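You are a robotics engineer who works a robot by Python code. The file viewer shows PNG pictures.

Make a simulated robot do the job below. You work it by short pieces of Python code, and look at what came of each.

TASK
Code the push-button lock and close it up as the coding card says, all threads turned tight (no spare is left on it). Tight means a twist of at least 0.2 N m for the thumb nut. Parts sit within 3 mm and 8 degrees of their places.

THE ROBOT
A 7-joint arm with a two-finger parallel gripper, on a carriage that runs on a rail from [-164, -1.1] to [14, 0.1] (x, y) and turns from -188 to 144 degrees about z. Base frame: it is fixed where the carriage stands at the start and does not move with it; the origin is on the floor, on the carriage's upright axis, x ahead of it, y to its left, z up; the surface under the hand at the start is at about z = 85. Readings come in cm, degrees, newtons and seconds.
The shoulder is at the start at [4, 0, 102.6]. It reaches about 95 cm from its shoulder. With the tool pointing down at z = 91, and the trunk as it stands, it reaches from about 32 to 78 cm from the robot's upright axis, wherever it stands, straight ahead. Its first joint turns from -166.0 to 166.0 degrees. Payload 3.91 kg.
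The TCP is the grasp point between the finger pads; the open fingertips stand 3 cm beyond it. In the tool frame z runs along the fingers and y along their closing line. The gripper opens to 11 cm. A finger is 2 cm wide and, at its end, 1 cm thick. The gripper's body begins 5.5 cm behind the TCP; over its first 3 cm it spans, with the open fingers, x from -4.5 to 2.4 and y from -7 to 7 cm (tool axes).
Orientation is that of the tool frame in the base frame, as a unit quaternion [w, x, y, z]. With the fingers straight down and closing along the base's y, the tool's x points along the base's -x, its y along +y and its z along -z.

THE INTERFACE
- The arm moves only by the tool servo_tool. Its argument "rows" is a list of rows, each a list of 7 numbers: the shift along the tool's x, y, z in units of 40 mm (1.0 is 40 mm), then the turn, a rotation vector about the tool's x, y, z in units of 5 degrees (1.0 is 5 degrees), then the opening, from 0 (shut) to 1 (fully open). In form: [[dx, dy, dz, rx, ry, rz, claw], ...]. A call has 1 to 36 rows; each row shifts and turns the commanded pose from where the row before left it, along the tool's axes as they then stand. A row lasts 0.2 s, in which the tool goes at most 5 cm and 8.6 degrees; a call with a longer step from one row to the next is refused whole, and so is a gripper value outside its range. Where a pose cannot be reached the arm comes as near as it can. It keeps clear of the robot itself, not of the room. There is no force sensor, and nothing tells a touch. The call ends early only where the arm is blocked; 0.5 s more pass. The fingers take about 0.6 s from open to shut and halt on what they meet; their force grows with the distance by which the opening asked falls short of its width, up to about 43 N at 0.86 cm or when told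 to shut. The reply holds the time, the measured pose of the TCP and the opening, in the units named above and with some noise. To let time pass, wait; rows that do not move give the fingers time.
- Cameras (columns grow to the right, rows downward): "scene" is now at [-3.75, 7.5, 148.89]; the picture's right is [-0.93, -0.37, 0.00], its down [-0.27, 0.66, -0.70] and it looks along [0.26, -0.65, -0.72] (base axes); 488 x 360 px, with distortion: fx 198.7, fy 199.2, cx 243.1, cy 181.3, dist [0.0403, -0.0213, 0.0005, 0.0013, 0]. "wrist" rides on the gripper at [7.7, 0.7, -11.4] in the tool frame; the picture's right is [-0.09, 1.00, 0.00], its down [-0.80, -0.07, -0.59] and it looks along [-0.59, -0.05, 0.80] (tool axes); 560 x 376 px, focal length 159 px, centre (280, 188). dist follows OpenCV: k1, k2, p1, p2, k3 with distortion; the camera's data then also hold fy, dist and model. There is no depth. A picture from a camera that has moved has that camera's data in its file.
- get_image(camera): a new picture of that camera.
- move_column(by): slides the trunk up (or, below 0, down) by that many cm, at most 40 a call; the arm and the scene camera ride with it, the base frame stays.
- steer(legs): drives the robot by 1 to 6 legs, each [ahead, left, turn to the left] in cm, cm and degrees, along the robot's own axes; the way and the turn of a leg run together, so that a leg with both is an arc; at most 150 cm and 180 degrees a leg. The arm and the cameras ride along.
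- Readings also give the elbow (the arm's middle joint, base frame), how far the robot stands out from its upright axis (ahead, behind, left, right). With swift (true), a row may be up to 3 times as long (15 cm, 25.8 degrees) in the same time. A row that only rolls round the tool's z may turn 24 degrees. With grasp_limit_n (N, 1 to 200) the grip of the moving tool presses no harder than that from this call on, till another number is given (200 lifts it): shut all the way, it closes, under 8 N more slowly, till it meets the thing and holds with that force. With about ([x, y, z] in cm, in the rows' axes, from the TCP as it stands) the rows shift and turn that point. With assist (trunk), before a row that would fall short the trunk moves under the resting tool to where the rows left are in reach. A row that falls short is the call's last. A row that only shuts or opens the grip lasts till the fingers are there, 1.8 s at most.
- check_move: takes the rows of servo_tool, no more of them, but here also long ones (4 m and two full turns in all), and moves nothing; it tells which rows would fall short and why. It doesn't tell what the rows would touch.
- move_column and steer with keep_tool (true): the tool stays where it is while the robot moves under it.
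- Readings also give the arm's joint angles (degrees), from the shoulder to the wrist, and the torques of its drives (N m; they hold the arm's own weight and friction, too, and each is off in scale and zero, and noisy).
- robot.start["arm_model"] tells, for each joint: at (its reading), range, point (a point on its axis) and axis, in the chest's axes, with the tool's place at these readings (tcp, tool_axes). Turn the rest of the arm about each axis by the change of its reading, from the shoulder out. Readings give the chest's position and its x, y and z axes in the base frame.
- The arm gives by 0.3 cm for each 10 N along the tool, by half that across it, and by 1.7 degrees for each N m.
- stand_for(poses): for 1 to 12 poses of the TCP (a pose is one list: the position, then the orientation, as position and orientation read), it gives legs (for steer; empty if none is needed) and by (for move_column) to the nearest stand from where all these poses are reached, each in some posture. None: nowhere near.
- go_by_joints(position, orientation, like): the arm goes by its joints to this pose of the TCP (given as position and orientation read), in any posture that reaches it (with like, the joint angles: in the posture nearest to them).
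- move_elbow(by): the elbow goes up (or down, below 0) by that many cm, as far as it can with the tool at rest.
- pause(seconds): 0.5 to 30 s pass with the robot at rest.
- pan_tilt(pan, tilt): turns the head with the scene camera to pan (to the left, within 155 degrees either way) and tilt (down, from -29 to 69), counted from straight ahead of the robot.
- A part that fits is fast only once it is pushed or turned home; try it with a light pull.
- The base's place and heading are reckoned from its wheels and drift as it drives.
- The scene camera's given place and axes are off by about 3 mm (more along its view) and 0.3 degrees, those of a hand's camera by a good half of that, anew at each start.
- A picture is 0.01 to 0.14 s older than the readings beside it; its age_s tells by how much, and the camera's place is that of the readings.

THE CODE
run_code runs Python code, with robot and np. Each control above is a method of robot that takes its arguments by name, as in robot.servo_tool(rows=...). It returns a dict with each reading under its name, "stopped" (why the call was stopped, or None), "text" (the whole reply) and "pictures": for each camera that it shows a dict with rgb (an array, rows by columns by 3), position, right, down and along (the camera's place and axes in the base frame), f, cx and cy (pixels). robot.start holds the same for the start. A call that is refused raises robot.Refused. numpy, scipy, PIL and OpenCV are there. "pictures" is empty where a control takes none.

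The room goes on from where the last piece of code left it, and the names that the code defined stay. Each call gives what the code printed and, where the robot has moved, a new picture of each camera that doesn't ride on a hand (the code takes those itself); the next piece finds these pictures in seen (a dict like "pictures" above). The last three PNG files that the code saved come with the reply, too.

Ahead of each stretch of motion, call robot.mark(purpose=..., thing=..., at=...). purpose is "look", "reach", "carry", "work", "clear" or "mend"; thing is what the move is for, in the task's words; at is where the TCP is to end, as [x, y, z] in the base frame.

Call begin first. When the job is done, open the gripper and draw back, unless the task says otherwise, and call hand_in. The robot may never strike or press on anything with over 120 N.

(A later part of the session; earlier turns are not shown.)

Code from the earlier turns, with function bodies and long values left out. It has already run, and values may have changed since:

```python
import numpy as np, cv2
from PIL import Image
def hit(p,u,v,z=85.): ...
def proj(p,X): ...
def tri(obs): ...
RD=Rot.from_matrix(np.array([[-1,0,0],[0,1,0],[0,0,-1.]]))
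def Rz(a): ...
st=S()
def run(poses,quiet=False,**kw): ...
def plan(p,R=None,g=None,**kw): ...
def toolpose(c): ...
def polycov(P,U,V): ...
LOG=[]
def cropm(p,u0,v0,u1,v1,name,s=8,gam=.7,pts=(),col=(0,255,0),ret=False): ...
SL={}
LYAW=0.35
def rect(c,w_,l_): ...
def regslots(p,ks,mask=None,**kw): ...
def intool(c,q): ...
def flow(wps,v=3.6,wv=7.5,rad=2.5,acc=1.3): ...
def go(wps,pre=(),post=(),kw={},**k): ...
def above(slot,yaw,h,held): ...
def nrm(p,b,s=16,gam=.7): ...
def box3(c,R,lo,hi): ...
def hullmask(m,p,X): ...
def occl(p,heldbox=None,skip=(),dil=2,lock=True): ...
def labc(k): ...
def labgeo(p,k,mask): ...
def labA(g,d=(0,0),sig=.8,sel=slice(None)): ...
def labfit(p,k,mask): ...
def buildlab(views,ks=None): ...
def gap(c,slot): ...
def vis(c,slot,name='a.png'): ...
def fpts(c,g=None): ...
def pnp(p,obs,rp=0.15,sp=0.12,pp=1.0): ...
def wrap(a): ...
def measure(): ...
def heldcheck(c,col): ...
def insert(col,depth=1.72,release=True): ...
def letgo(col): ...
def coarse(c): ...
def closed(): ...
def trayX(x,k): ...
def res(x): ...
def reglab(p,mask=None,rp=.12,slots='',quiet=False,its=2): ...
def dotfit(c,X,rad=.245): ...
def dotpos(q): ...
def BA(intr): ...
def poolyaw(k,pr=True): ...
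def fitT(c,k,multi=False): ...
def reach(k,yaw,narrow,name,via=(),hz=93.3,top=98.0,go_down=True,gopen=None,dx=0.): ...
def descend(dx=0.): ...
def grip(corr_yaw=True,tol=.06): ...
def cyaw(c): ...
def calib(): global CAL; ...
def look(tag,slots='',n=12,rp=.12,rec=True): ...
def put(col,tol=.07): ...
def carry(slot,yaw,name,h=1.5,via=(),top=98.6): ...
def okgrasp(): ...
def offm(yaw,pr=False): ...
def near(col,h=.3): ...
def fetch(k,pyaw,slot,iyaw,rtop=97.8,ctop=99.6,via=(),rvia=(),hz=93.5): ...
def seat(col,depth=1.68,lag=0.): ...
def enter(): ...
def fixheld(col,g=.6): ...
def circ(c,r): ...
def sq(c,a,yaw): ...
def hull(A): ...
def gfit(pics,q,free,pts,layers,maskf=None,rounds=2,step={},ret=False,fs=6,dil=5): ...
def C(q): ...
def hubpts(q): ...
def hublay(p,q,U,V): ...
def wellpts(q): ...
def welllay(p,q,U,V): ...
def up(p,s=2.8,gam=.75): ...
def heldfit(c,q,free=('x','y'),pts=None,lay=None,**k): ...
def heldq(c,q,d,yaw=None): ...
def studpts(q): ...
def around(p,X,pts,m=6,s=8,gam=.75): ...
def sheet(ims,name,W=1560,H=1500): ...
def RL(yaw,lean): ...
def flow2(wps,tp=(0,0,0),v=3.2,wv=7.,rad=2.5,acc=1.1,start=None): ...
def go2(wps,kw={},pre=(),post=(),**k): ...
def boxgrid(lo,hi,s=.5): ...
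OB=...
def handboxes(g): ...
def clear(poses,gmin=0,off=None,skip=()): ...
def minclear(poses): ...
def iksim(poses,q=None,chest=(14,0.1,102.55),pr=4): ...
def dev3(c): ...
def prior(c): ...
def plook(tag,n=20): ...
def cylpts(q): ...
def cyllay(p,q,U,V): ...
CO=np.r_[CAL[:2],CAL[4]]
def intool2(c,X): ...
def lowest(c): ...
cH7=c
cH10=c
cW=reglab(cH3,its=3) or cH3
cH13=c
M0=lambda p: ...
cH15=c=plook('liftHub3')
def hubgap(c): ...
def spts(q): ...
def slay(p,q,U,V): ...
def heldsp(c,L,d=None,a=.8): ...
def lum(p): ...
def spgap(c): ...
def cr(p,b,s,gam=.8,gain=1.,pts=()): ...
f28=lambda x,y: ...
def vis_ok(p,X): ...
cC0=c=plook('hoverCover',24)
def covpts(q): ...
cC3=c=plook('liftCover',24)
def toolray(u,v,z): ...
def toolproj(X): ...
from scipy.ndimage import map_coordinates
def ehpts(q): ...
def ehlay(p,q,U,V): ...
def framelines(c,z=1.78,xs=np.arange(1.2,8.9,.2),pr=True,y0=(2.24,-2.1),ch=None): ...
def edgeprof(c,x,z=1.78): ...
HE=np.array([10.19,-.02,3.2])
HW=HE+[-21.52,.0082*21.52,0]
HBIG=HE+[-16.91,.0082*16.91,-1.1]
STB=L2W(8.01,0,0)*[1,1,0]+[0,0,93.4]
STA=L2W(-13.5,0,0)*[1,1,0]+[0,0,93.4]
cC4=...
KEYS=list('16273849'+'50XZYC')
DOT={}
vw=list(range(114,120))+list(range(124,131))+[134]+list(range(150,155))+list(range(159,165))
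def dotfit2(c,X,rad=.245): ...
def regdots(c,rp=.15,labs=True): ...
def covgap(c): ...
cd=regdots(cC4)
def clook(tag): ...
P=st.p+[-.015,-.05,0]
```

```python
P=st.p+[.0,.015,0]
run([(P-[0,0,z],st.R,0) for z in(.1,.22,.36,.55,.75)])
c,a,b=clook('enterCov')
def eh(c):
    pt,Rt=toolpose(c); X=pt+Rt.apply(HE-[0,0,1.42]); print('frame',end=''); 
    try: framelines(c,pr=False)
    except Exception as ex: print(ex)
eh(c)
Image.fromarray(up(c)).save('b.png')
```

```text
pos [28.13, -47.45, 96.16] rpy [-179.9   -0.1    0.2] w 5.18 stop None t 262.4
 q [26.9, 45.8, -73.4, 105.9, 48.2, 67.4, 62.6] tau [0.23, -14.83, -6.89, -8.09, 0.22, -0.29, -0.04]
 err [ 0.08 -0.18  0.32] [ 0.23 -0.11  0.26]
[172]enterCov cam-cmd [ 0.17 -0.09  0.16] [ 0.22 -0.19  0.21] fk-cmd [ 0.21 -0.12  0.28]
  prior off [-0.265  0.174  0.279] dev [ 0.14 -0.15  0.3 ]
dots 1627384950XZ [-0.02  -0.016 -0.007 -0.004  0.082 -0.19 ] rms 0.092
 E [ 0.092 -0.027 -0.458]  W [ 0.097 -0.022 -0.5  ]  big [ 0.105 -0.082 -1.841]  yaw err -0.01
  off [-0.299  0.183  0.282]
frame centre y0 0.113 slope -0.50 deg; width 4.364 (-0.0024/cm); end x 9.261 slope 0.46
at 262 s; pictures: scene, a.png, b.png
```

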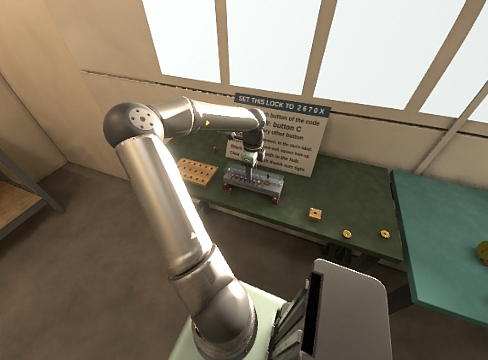

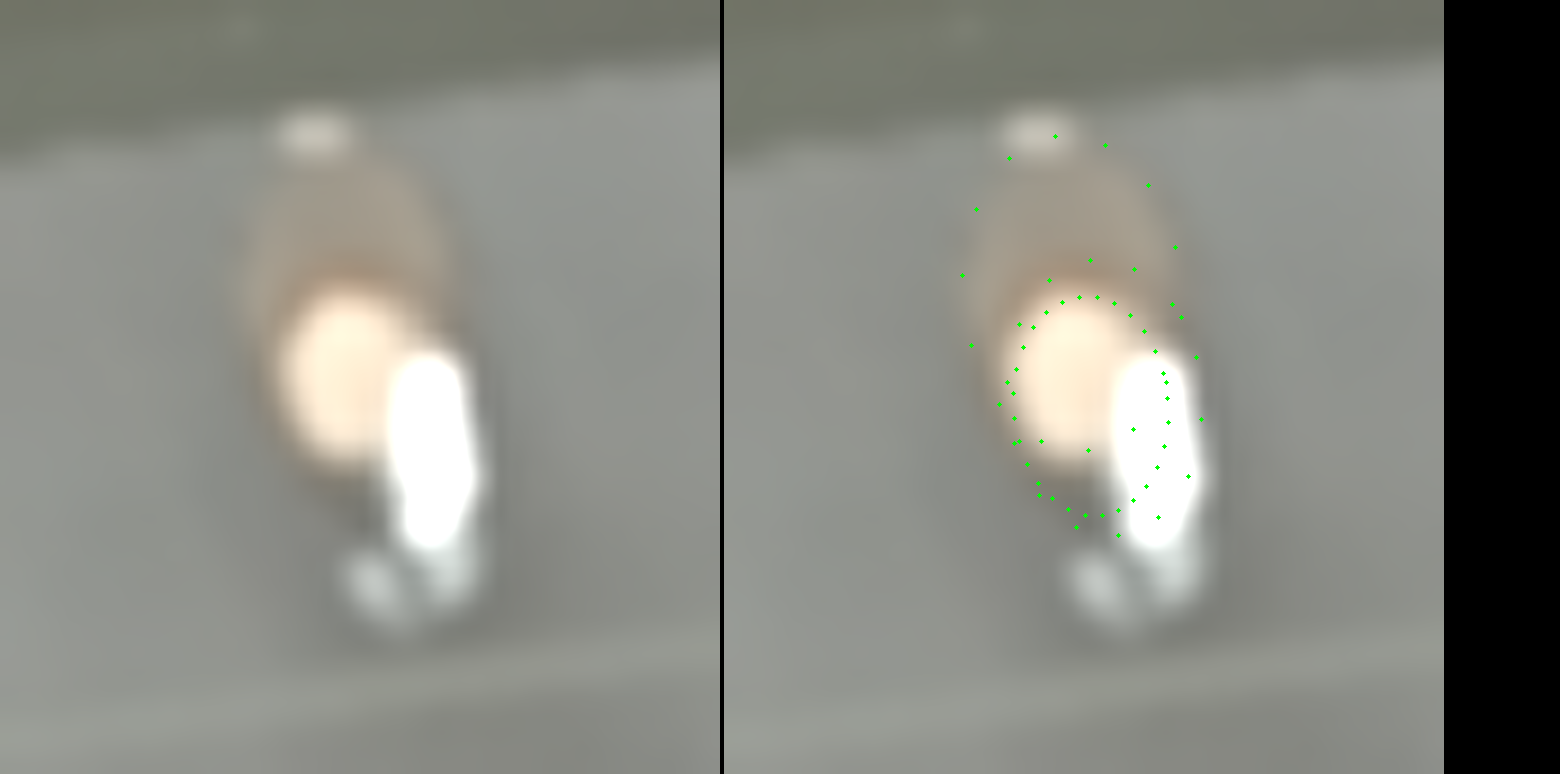

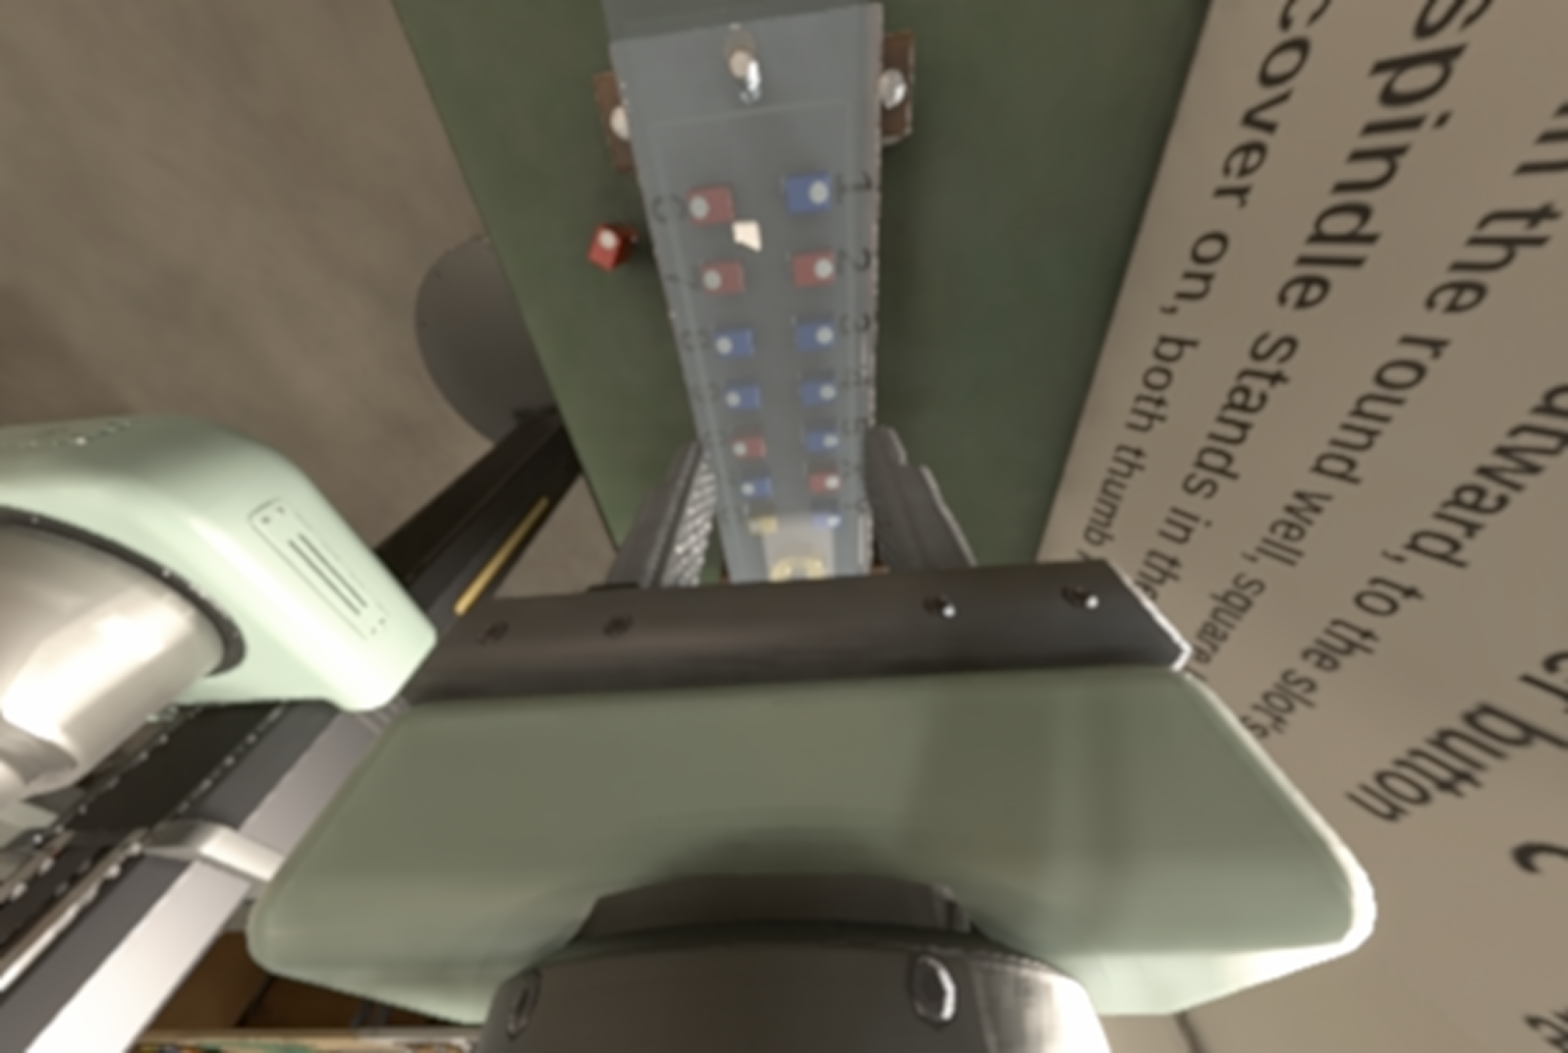

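```python
P=st.p+[-.07,.02,0]
run([(P-[0,0,z],st.R,0) for z in(.15,.5,1.0,1.5,1.85,2.0)])
c,a,b=clook('onCov'); eh(c)
```

```text
pos [28.04, -47.42, 94.06] rpy [-179.8    0.     0.2] w 5.14 stop None t 263.9
 q [27.9, 47.0, -71.4, 107.2, 49.9, 65.0, 61.3] tau [-0.05, -14.35, -6.81, -7.89, 0.24, -0.29, 0.03]
 err [ 0.06 -0.17  0.22] [ 0.23 -0.    0.38]
[173]onCov cam-cmd [ 0.17 -0.12  0.16] [ 0.07 -0.14  0.36] fk-cmd [ 0.17 -0.11  0.16]
  prior off [-0.292  0.185  0.18 ] dev [ 0.11 -0.14  0.19]
dots 1627384950ZC [-0.008 -0.011 -0.039 -0.017  0.069 -0.274] rms 0.081
 E [ 0.008  0.021 -2.598]  W [ 0.013 -0.001 -2.624]  big [ 0.021 -0.052 -3.968]  yaw err 0.06
  off [-0.311  0.207  0.15 ]
frame centre y0 0.094 slope -0.24 deg; width 4.388 (+0.0039/cm); end x 9.311 slope 0.36
at 264 s; pictures: scene, a.png
```

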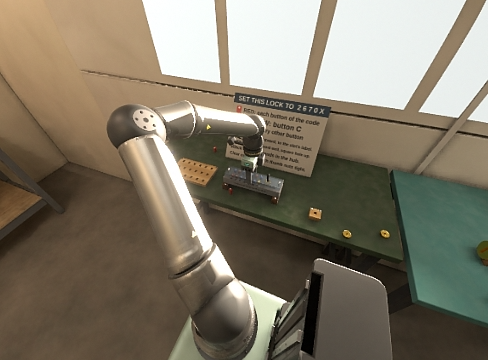

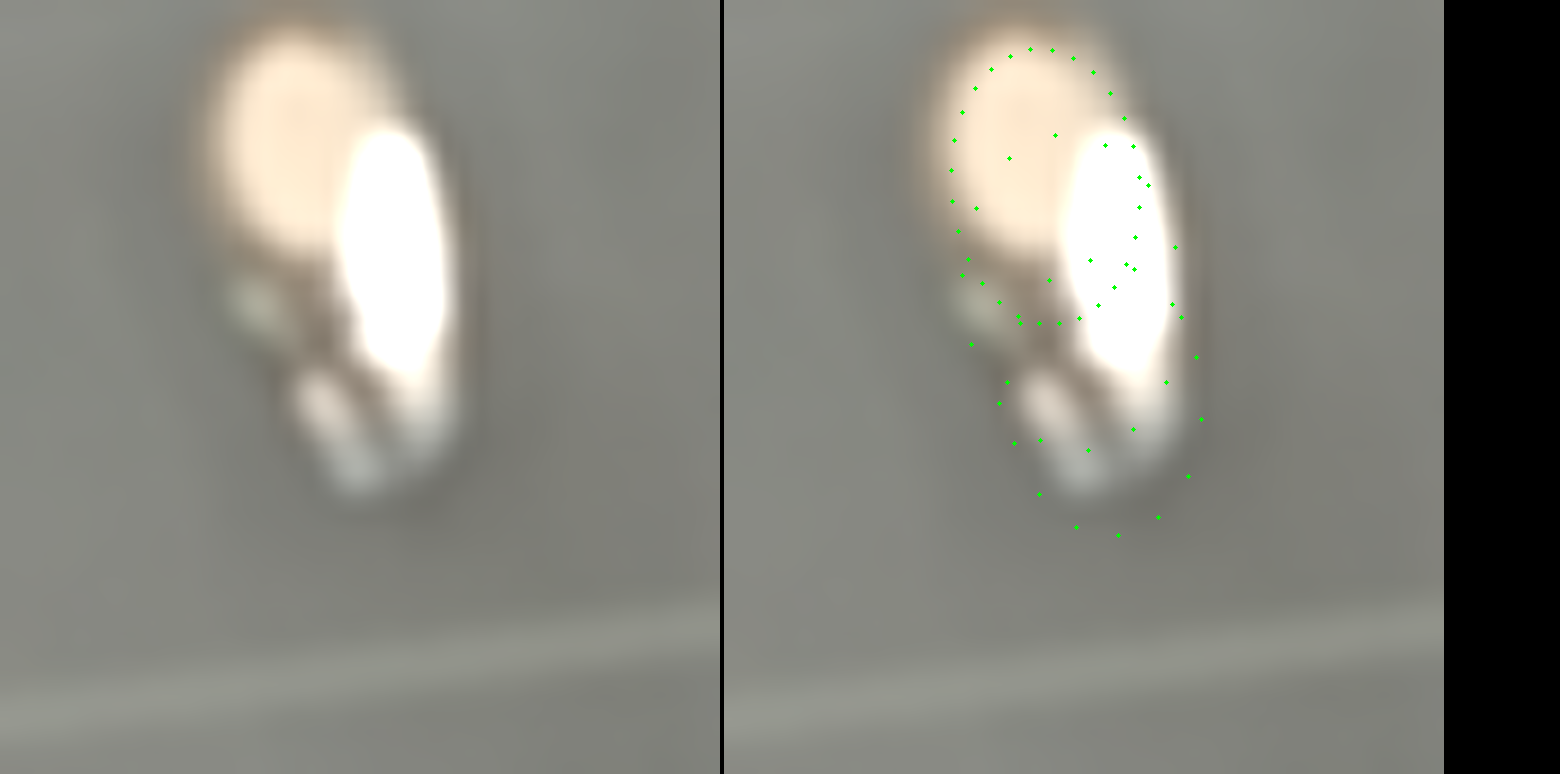

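```python
robot.mark(purpose='clear',thing='clear cover on the lock',at=[*st.p[:2],100.5])
run([(st.p,st.R,6.3/11)])
cC9,a,b=clook('relCov'); eh(cC9)
O1=[(cH7,*f28(1044,362)),(cH10,*f28(973,330)),(cH13,*f28(1017,314)),(cC0,*f28(319,275)),(cW,*f28(343,583))]
O2=[(cH7,*f28(468,314)),(cH10,*f28(638,267)),(cH13,*f28(548,190)),(cC0,*f28(492,575)),(cW,*f28(154,867))]
N1,r=tri(O1); print(N1,r); N2,r=tri(O2); print(N2,r)
ims=[]
for p,N,s in((cH7,N2,9),(LOG[145],N2,9),(cH7,N1,12),(LOG[145],N1,12),(cH10,N1,12),(cH10,N2,12),(cH13,N2,8),(cH13,N1,10),(cW,N2,12)):
    X=np.r_[circ(N,1.5),circ([*N[:2],85.05],1.5)]; ims.append(around(p,X,(),m=4,s=s,gam=.6))
sheet(ims,'b.png')
```

```text
pos [28.04, -47.43, 94.06] rpy [-179.7    0.     0.1] w 6.26 stop None t 264.9
 q [27.9, 47.0, -71.4, 107.2, 49.9, 64.9, 61.3] tau [-0.36, -14.7, -7.1, -7.13, -0.09, 0.21, -0.13]
 err [ 0.06 -0.18  0.22] [ 0.11 -0.    0.49]
[174]relCov cam-cmd [ 0.18 -0.12  0.16] [ 0.08 -0.07  0.38] fk-cmd [ 0.15 -0.14  0.16]
  prior off [-0.3    0.167  0.18 ] dev [ 0.1  -0.16  0.19]
dots 1627384950Z [ 0.01  -0.009 -0.074 -0.004  0.075 -0.158] rms 0.083
 E [ 0.011  0.016 -2.645]  W [ 0.017 -0.055 -2.644]  big [ 0.027 -0.095 -3.994]  yaw err 0.19
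  off [-0.303  0.178  0.115]
frame centre y0 0.089 slope -0.22 deg; width 4.347 (+0.0063/cm); end x 9.303 slope 0.38
[-10.76  -37.93   86.341] [array([0.45, 1.06]), array([ 0.28, -0.57]), array([ 0.88, -1.04]), array([1.63, 0.84]), array([0.92, 0.21])]
[-22.735 -42.861  86.362] [array([1.53, 0.53]), array([ 0.19, -0.77]), array([ 0.49, -1.35]), array([0.34, 0.69]), array([1.29, 0.24])]
at 265 s; pictures: scene, a.png, b.png
```

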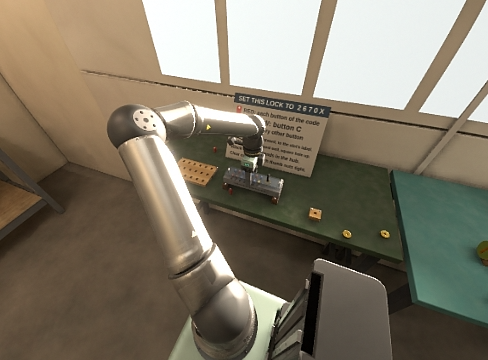

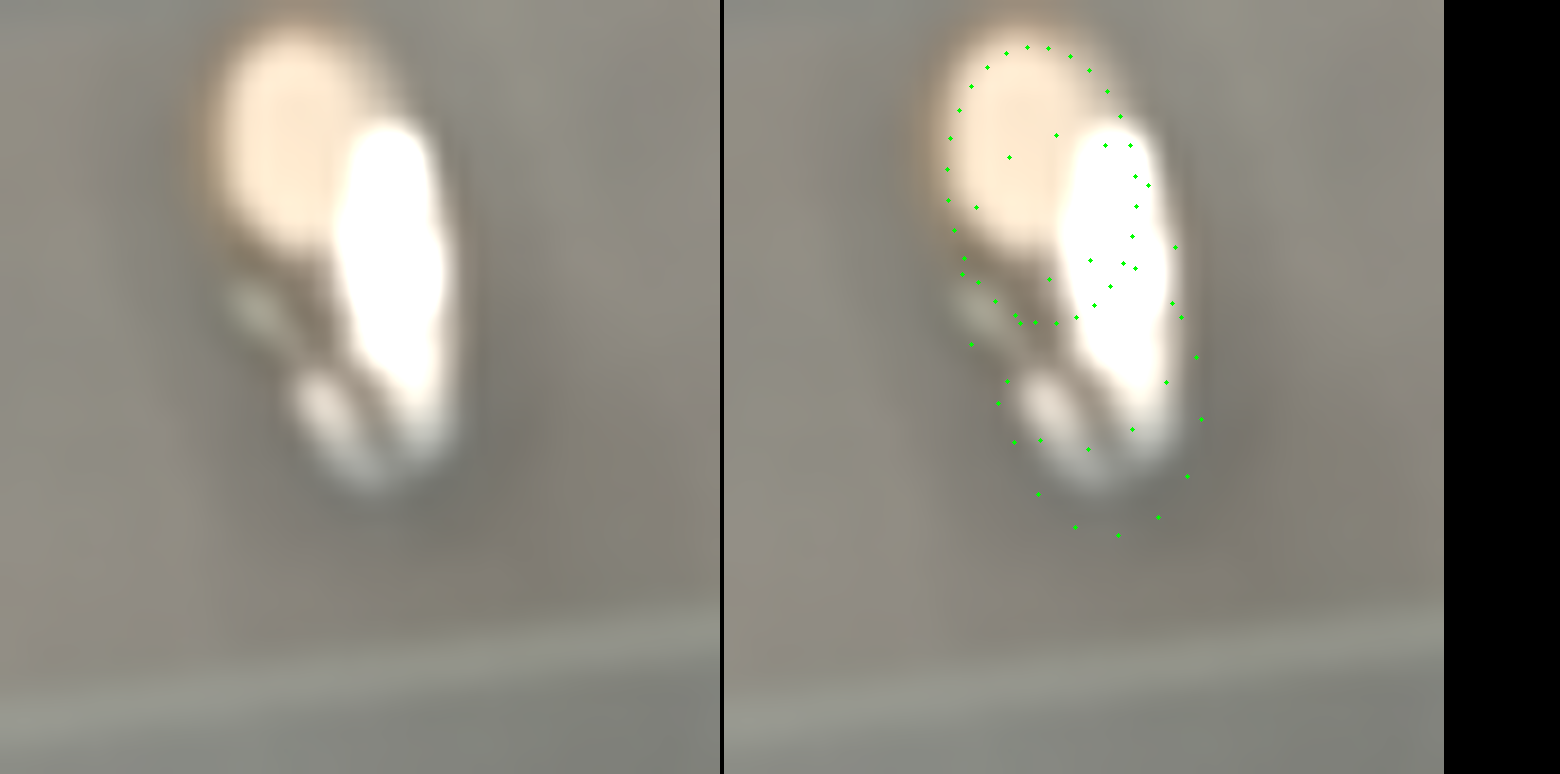

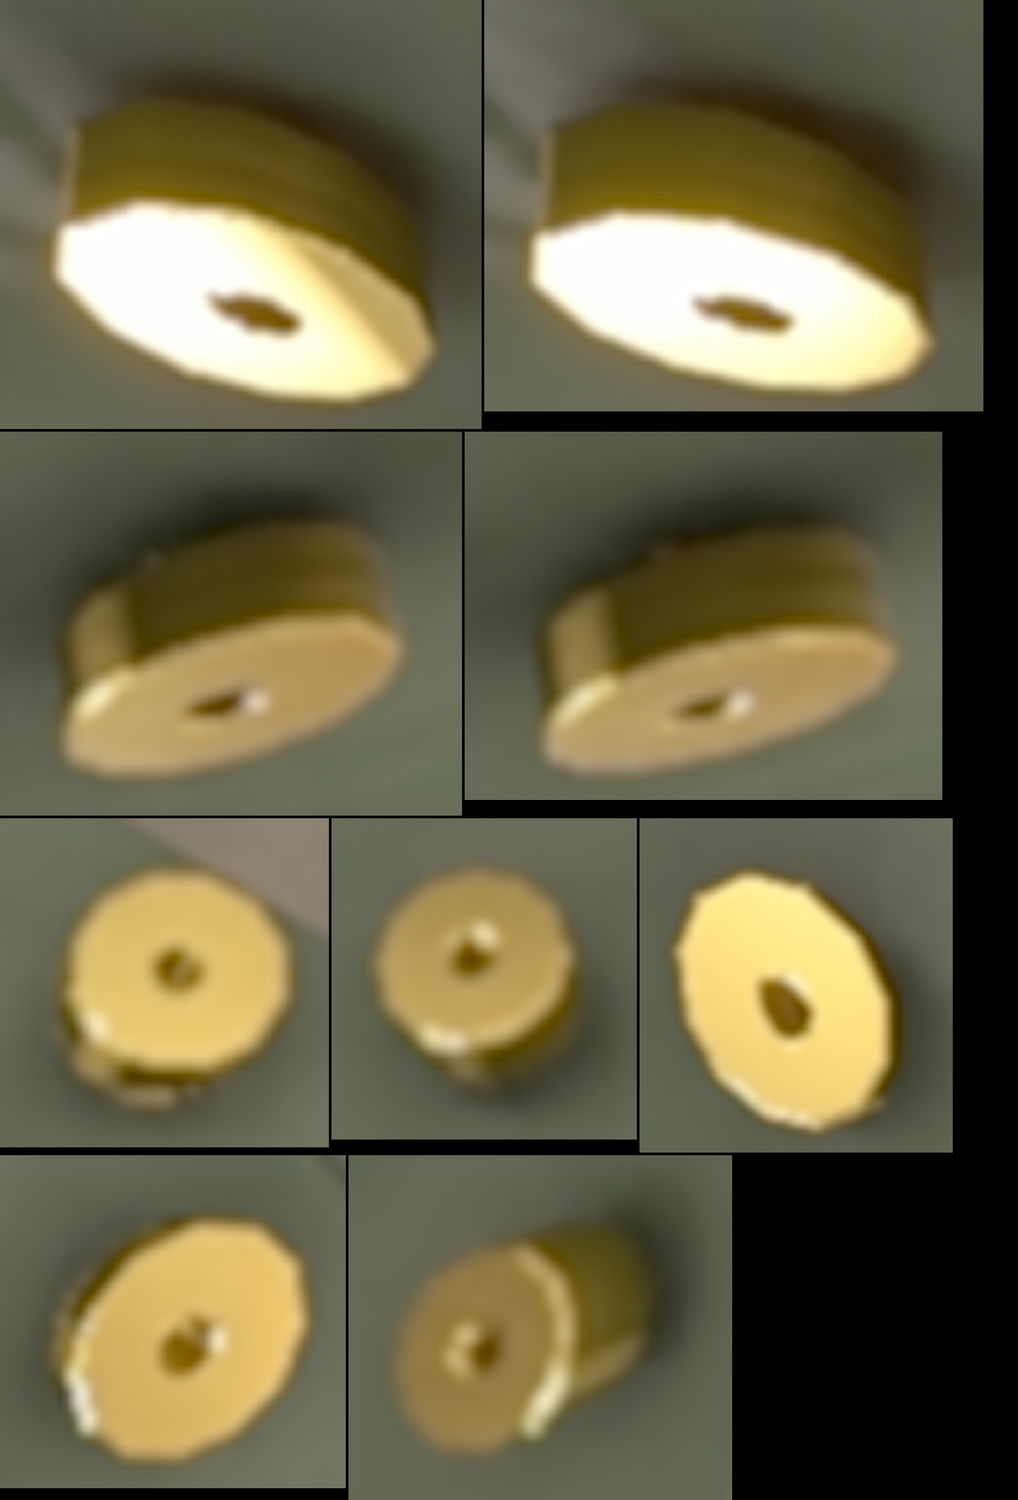

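```python
T12=np.radians(np.arange(12)*30+15.)
def ngon(c,r,yaw): return np.asarray(c)+r/np.cos(np.radians(15))*np.c_[np.cos(T12+np.radians(yaw)),np.sin(T12+np.radians(yaw)),0*T12]   # r = half across flats, a flat's normal at yaw
def nutpts(q): return np.r_[ngon(C(q),q['r'],q['yaw']),ngon(C(q)-[0,0,q['H']],q['r'],q['yaw']),circ(C(q),q['h'])]
def nutlay(p,q,U,V):
    P=proj(p,nutpts(q)); top=polycov(P[:12],U,V); sil=polycov(hull(P[:24]),U,V); h=polycov(P[24:],U,V)
    return [top*(1-h),h,np.clip(sil-top,0,1)],sil
def glare(p): return 1-cv2.dilate(((p['f32'][...,2]>.72*p['f32'][...,0])&(p['f32'][...,2]>200)).astype(np.uint8),np.ones((3,3),np.uint8))*1.
NUT={}; ims=[]
for k,N,vs in((1,N1,[cH13,cC0,cC3,cH10]),(2,N2,[cH13,cH15,cH10])):
    for p in vs:
        best=None
        for y0 in(0,10,20):
            import io,contextlib
            with contextlib.redirect_stdout(io.StringIO()): q,im_=gfit([p],dict(x=N[0],y=N[1],z=86.35,r=1.45,H=1.3,h=.33,yaw=y0),('x','y','r','yaw','h'),nutpts,nutlay,maskf=glare,ret=True,rounds=2)
            if best is None or q['rms']<best[0]['rms']: best=(q,im_)
        q=best[0]; q['yaw']%=30; print(k,{a:round(float(b),2) for a,b in q.items()}); ims+=best[1]; NUT.setdefault(k,q)
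sheet(ims,'a.png')
```

```text
1 {'x': -10.71, 'y': -38.02, 'z': 86.35, 'r': 1.29, 'H': 1.3, 'h': 0.34, 'yaw': 2.86, 'rms': 16.41}
1 {'x': -10.79, 'y': -37.96, 'z': 86.35, 'r': 1.32, 'H': 1.3, 'h': 0.3, 'yaw': 3.92, 'rms': 17.35}
1 {'x': -10.8, 'y': -38.04, 'z': 86.35, 'r': 1.35, 'H': 1.3, 'h': 0.31, 'yaw': 3.69, 'rms': 18.66}
1 {'x': -10.72, 'y': -38.05, 'z': 86.35, 'r': 1.3, 'H': 1.3, 'h': 0.35, 'yaw': 4.04, 'rms': 12.54}
2 {'x': -22.72, 'y': -42.99, 'z': 86.35, 'r': 1.29, 'H': 1.3, 'h': 0.35, 'yaw': 23.04, 'rms': 14.9}
2 {'x': -22.8, 'y': -42.95, 'z': 86.35, 'r': 1.29, 'H': 1.3, 'h': 0.35, 'yaw': 22.53, 'rms': 13.16}
2 {'x': -22.64, 'y': -43.01, 'z': 86.35, 'r': 1.31, 'H': 1.3, 'h': 0.31, 'yaw': 20.87, 'rms': 12.96}
at 265 s; pictures: a.png
```

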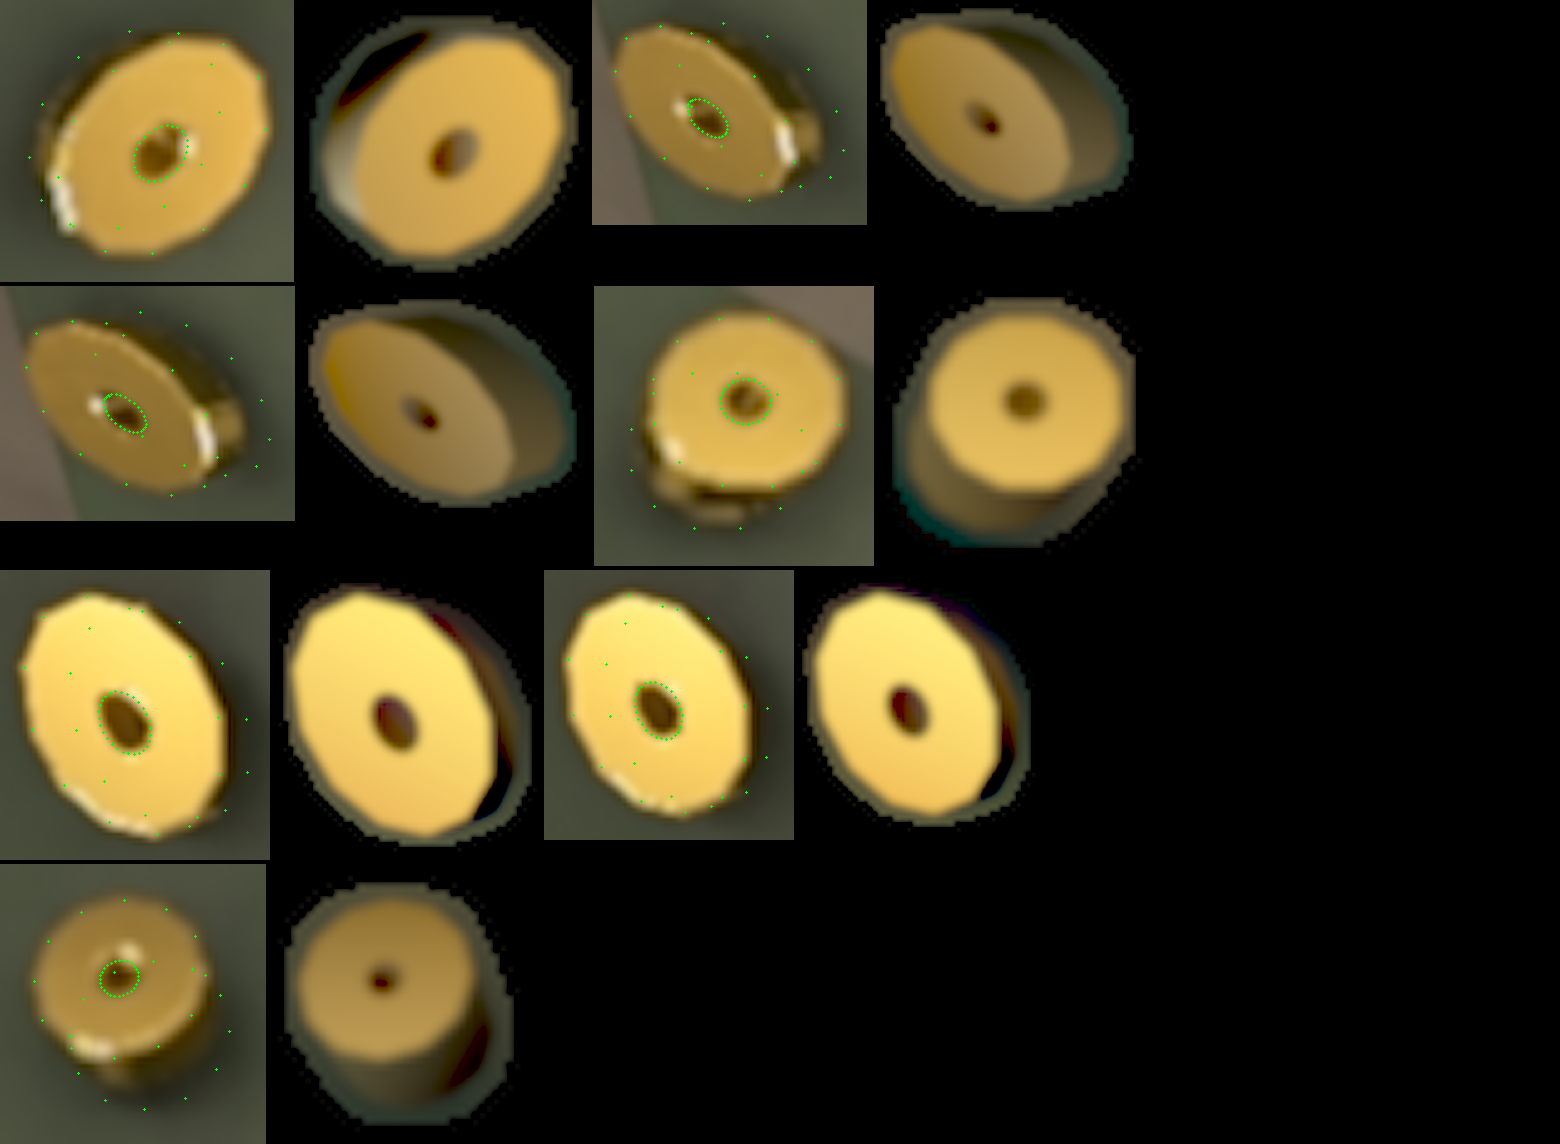

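```python
ims=[]
for k,p,s in((2,cH7,10),(1,cH7,14),(2,LOG[145],10),(1,LOG[145],14)):
    q,im_=gfit([p],dict(NUT[k],r=1.3,h=.35),('x','y','z','H'),nutpts,nutlay,ret=True,rounds=3)
    ims.append(around(p,nutpts(q),nutpts(q)[:24],m=4,s=s,gam=.6)); ims.append(around(p,nutpts(q),nutpts(dict(q,H=1.0))[:24],m=4,s=s,gam=.6))
sheet(ims,'a.png')
```

```text
fit {'x': -22.78, 'y': -43.18, 'z': 86.18, 'r': 1.3, 'H': 1.41, 'h': 0.35, 'yaw': 23.04, 'rms': 37.46}
  fit {'x': -11.18, 'y': -37.83, 'z': 86.44, 'r': 1.3, 'H': 1.06, 'h': 0.35, 'yaw': 2.86, 'rms': 13.91}
  fit {'x': -22.83, 'y': -42.95, 'z': 86.4, 'r': 1.3, 'H': 1.09, 'h': 0.35, 'yaw': 23.04, 'rms': 23.89}
  fit {'x': -11.27, 'y': -37.73, 'z': 86.56, 'r': 1.3, 'H': 1.06, 'h': 0.35, 'yaw': 2.86, 'rms': 13.45}
at 265 s; pictures: a.png
```

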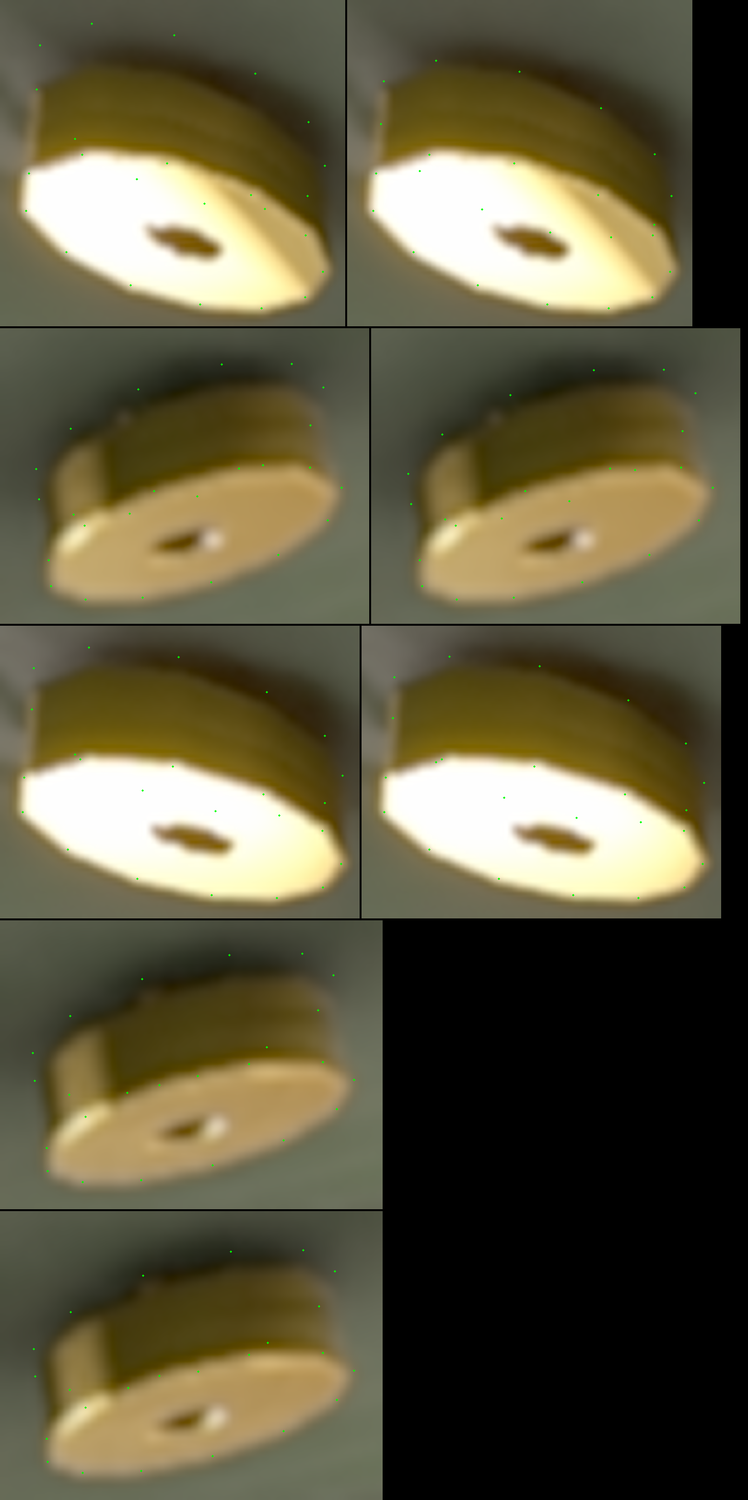

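```python
OB['cover']=boxgrid((15.3,-49.85,90.9),(38.8,-44.35,92.35))
NUT[1].update(x=-10.75,y=-38.0,r=1.3,h=.35,H=1.0,yaw=3.5); NUT[2].update(x=-22.73,y=-42.97,r=1.3,h=.35,H=1.0,yaw=22.8)
yaw=-56.5-.25; N=NUT[1]; GO=3.6/11
P=np.array([N['x'],N['y'],91.0])-CO-np.array([0,-.2,.2])
robot.mark(purpose='reach',thing='thumb nut (first)',at=[N['x'],N['y'],88.3])
wps=[(*st.p[:2],96.5,st.yaw,st.g),(*st.p[:2],100.2,st.yaw,st.g),(15,-43.5,100,-135,.45),(P[0]+2,P[1]-.4,94.5,yaw-4,GO),(*P,yaw,GO)]
ps,_=flow(wps); clear(ps[2:],skip=('nut1',))
go(wps)
def nutfit(c,q,free=('x','y','yaw'),mask=None):
    q,ims=gfit([c],q,free,nutpts,nutlay,maskf=lambda p:glare(p)*occl(p,lock=False,dil=0),ret=True,rounds=3); pt,Rt=toolpose(c)
    ty=np.degrees((Rt*RD.inv()).as_euler('zyx')[0]); d=Rt.inv().apply(C(q)-pt); da=(q['yaw']-ty+15)%30-15
    print('  nut in tool',d.round(3),'flat err',round(da,1)); return q,d,da,ims
cN0=c=plook('hoverNut1',20); q,d,da,ims=nutfit(c,N)
sheet(ims+[cropm(c,235,125,330,200,'',10,.6,ret=True)],'b.png')
```

```text
{'tumb': (4.7, 4), 'studA': (3.4, 4), 'spindle': (1.3, 4), 'cover': (4.1, 4), 'table_f': (3.0, 6)}
pos [-10.61, -38.11, 91.01] rpy [-56.7  -0.2  -0.1] w 3.66 stop None t 269.7
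 q [94.2, 32.5, -41.3, 110.2, 28.6, 48.0, -94.3] tau [-0.76, -15.23, -3.95, -7.87, -0.17, 0.03, 0.04]
 err [-0.06 -0.09  0.22] [-0.11 -0.2   0.03]
[175]hoverNut1 cam-cmd [-0.13 -0.03  0.1 ] [ 0.16 -0.16  0.12] fk-cmd [ 0.04 -0.16  0.12]
  prior off [-0.18  -0.103  0.162] dev [-0.01 -0.13  0.17]
  fit {'x': -10.88, 'y': -38.13, 'z': 86.35, 'r': 1.3, 'H': 1.0, 'h': 0.35, 'yaw': -9.57, 'rms': 22.0}
  nut in tool [ 0.077 -0.144  4.602] flat err -12.9
at 270 s; pictures: scene, b.png
```

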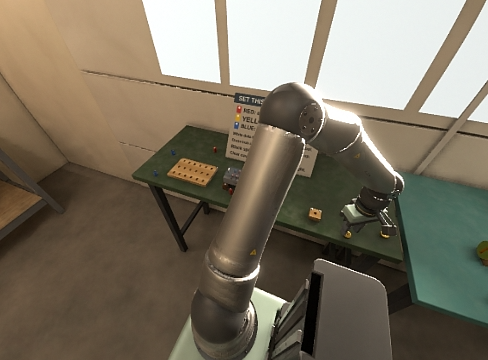

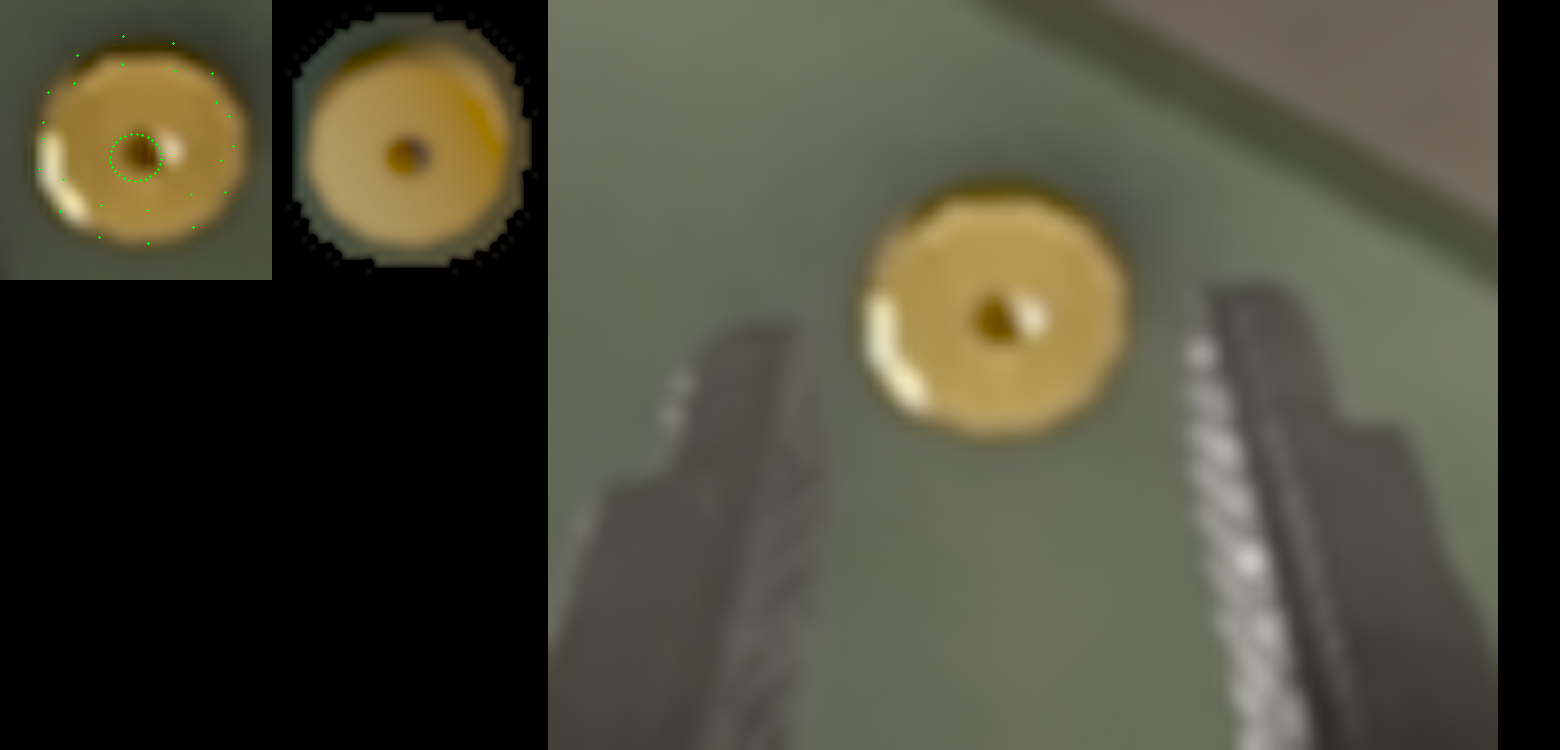

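```python
def clipnut(c,q):
    uv=proj(c,circ(C(q),.8)); m=np.median(map_coordinates(c['f32'][...,0],[uv[:,1],uv[:,0]],order=1)); k=np.array([np.median(map_coordinates(c['f32'][...,j],[uv[:,1],uv[:,0]],order=1)) for j in range(3)])
    o=dict(c); I=c['f32']; hot=(I[...,0]>k[0]*1.05)&(I[...,1]>k[1]*1.1); o['hot']=hot
    o['f32']=np.where(hot[...,None],k,I).astype(np.float32); return o
def nutlay2(p,q,U,V):
    P=proj(p,nutpts(q)); top=polycov(P[:12],U,V); sil=polycov(hull(P[:24]),U,V)
    return [top,np.clip(sil-top,0,1)],sil
def nutfit(c,q,free=('x','y','yaw'),mask=None,pr=True):
    cc=clipnut(c,q)
    def mk(p):
        m=np.zeros((376,560),np.uint8); cv2.fillConvexPoly(m,proj(c,circ(C(q),.6)).round().astype(np.int32),1)
        m|=cv2.dilate(cc['hot'].astype(np.uint8),np.ones((3,3),np.uint8)); return (1-m)*(occl(p,lock=False,dil=0) if mask is None else mask)
    q,ims=gfit([cc],q,free,nutpts,nutlay2,maskf=mk,ret=True,rounds=3,fs=4); pt,Rt=toolpose(c)
    ty=np.degrees((Rt*RD.inv()).as_euler('zyx')[0]); d=Rt.inv().apply(C(q)-pt); da=(q['yaw']-ty+15)%30-15
    print('  nut in tool',d.round(3),'flat err',round(da,1)); return q,d,da,ims
q,d,da,ims=nutfit(cN0,N,('x','y','yaw','r'))
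sheet(ims+[around(cN0,nutpts(q),np.r_[nutpts(q)[:12],nutpts(q)[24::2]],s=16)],'b.png')
```

```text
fit {'x': -10.83, 'y': -38.02, 'z': 86.35, 'r': 1.33, 'H': 1.0, 'h': 0.35, 'yaw': 0.96, 'rms': 3.96}
  nut in tool [ 0.144 -0.043  4.603] flat err -2.4
at 270 s; pictures: b.png
```

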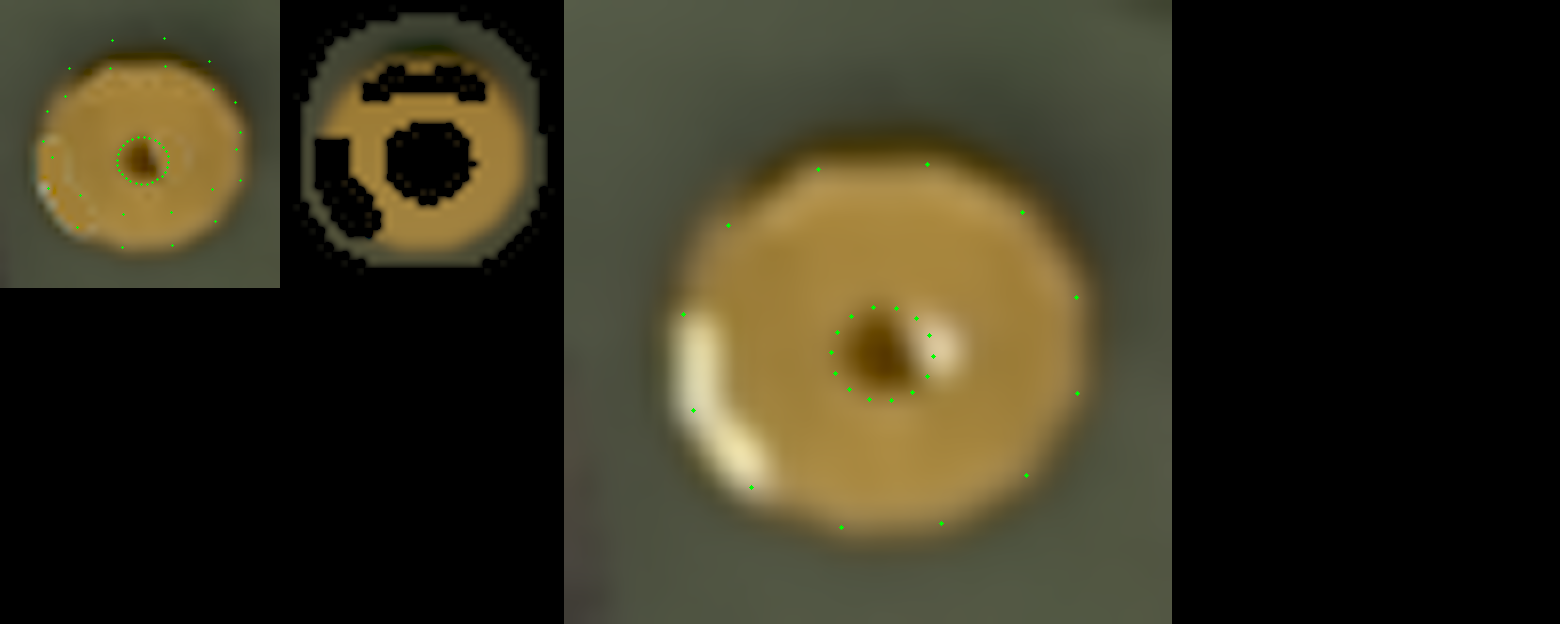

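```python
N.update(x=q['x'],y=q['y'],r=1.32,yaw=2.5)
AX=np.array([.193,.07,1.95])
P=st.p+st.R.apply(d-AX); print(P)
go([(*P[:2],st.p[2]-1.0,st.yaw-.6,st.g),(*P,st.yaw-.6,st.g)],v=2,acc=.8)
cN1=c=plook('graspNut1',24); q,d,da,ims=nutfit(c,N)
sheet(ims+[around(c,nutpts(q),np.r_[nutpts(q)[:12],nutpts(q)[24::2]],s=14,m=14)],'b.png')
```

```text
[-10.616 -38.124  88.138]
pos [-10.5, -38.21, 88.24] rpy [-57.2  -0.3  -0. ] w 3.66 stop None t 270.9
 q [94.9, 35.5, -40.4, 110.9, 32.0, 45.4, -96.3] tau [0.07, -14.92, -3.95, -8.16, -0.02, 0.11, 0.01]
 err [ 0.12 -0.09  0.1 ] [-0.01 -0.26  0.12]
[176]graspNut1 cam-cmd [ 0.09 -0.15  0.1 ] [ 0.09 -0.19  0.07] fk-cmd [ 0.15 -0.15  0.12]
  prior off [-0.054 -0.098  0.11 ] dev [ 0.13 -0.12  0.11]
  fit {'x': -10.76, 'y': -37.94, 'z': 86.35, 'r': 1.32, 'H': 1.0, 'h': 0.35, 'yaw': 2.52, 'rms': 4.15}
  nut in tool [0.287 0.066 1.898] flat err -0.2
at 271 s; pictures: scene, b.png
```

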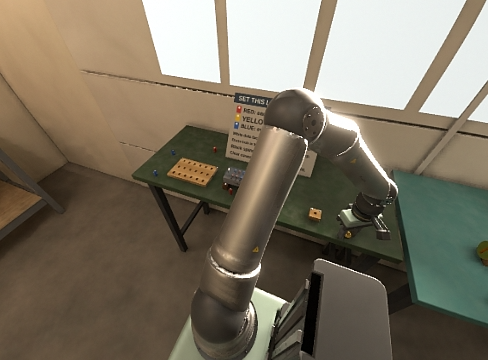

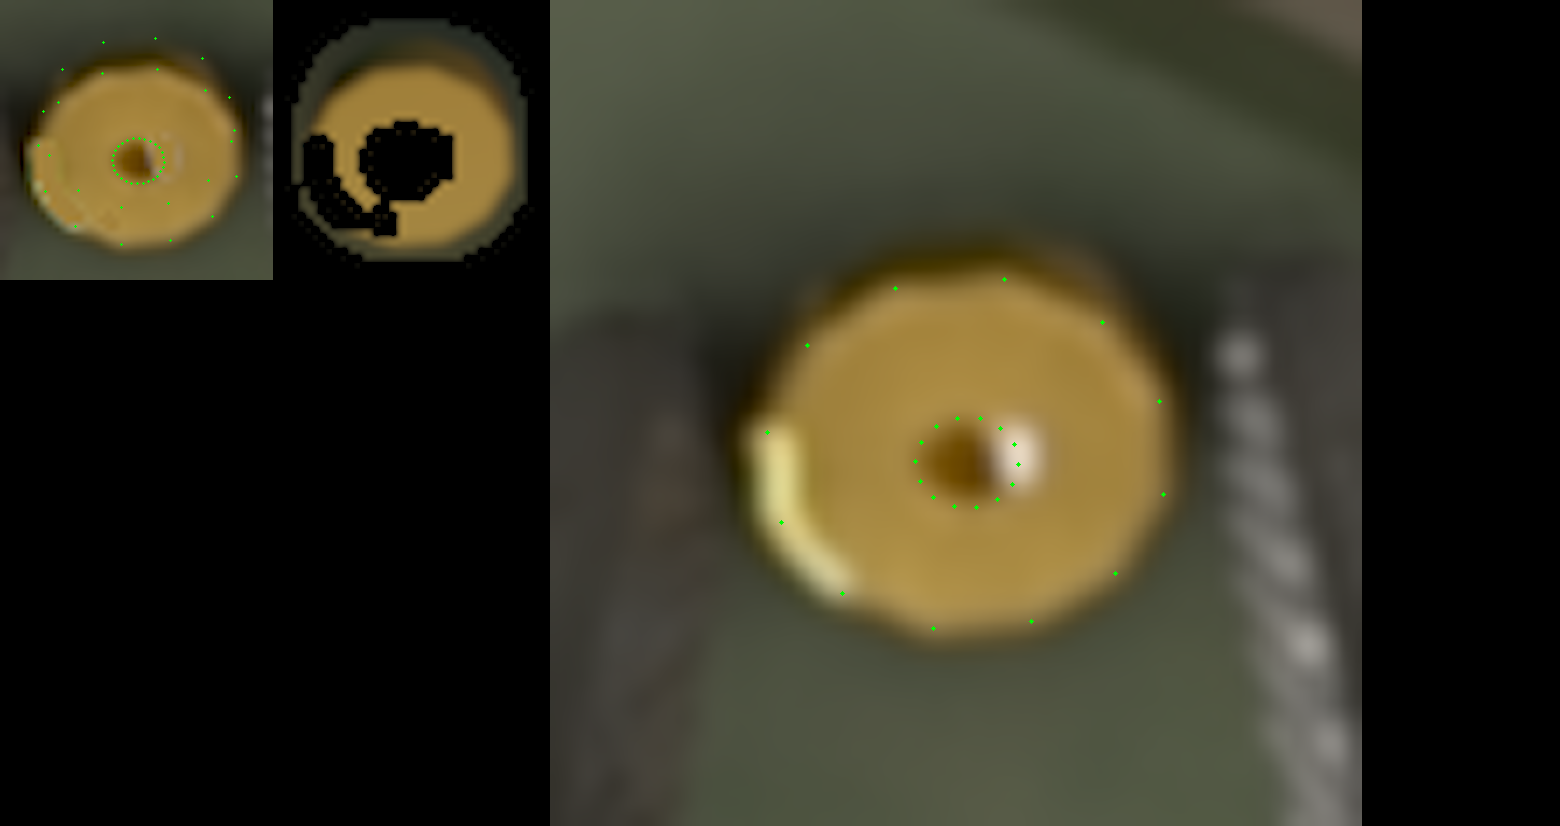

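```python
P=st.p+st.R.apply([.075,0,0])
run([(P,st.R,st.g),(P,st.R,0.)],grasp_limit_n=15)
cN2=c=plook('closedNut1',24); q,d,da,ims=nutfit(c,q)
robot.mark(purpose='carry',thing='thumb nut (first)',at=[*STB[:2],96.4])
if st.last['gripper_width']>2.8:
    run([(st.p,st.R,0.)]); cN2=c=plook('closedNut1',24); q,d,da,ims=nutfit(c,q)
run(plan(st.p+[0,0,1.5],n=3))
cN3=c=plook('liftNut1',24); q,d1,da,ims=nutfit(c,heldq(c,q,d))
sheet([cropm(p,255,145,310,195,'',13,.6,ret=True) for p in(cN2,cN3)]+ims,'b.png')
```

```text
pos [-10.64, -38.21, 88.2] rpy [-57.2  -0.1  -0.1] w 2.54 stop None t 272.4
 q [95.0, 35.5, -40.4, 111.0, 32.1, 45.4, -96.4] tau [-0.55, -15.8, -4.05, -7.78, -0.03, 0.07, -0.06]
 err [ 0.02 -0.15  0.06] [-0.05 -0.1   0.12]
[177]closedNut1 cam-cmd [ 0.02 -0.12  0.09] [ 0.04 -0.13  0.22] fk-cmd [ 0.17 -0.12  0.08]
  prior off [-0.09  -0.111  0.073] dev [ 0.09 -0.13  0.07]
  fit {'x': -10.79, 'y': -37.98, 'z': 86.35, 'r': 1.32, 'H': 1.0, 'h': 0.35, 'yaw': -1.17, 'rms': 4.98}
  nut in tool [0.187 0.063 1.861] flat err -4.0
pos [-10.65, -38.4, 89.71] rpy [-57.2  -0.1  -0.1] w 2.54 stop None t 273.3
 q [94.2, 34.2, -41.4, 110.3, 30.6, 47.1, -95.2] tau [-0.96, -15.8, -4.49, -7.18, -0.18, 0.22, 0.0]
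 err [ 0.01 -0.34  0.07] [-0.05 -0.1   0.12]
[178]liftNut1 cam-cmd [-0.05 -0.23  0.14] [ 0.06 -0.18  0.19] fk-cmd [ 0.11 -0.27  0.05]
  prior off [-0.12  -0.264  0.067] dev [ 0.06 -0.3   0.06]
  fit {'x': -10.81, 'y': -38.13, 'z': 87.84, 'r': 1.32, 'H': 1.0, 'h': 0.35, 'yaw': -1.17, 'rms': 5.07}
  nut in tool [0.184 0.069 1.861] flat err -4.0
at 273 s; pictures: scene, b.png
```

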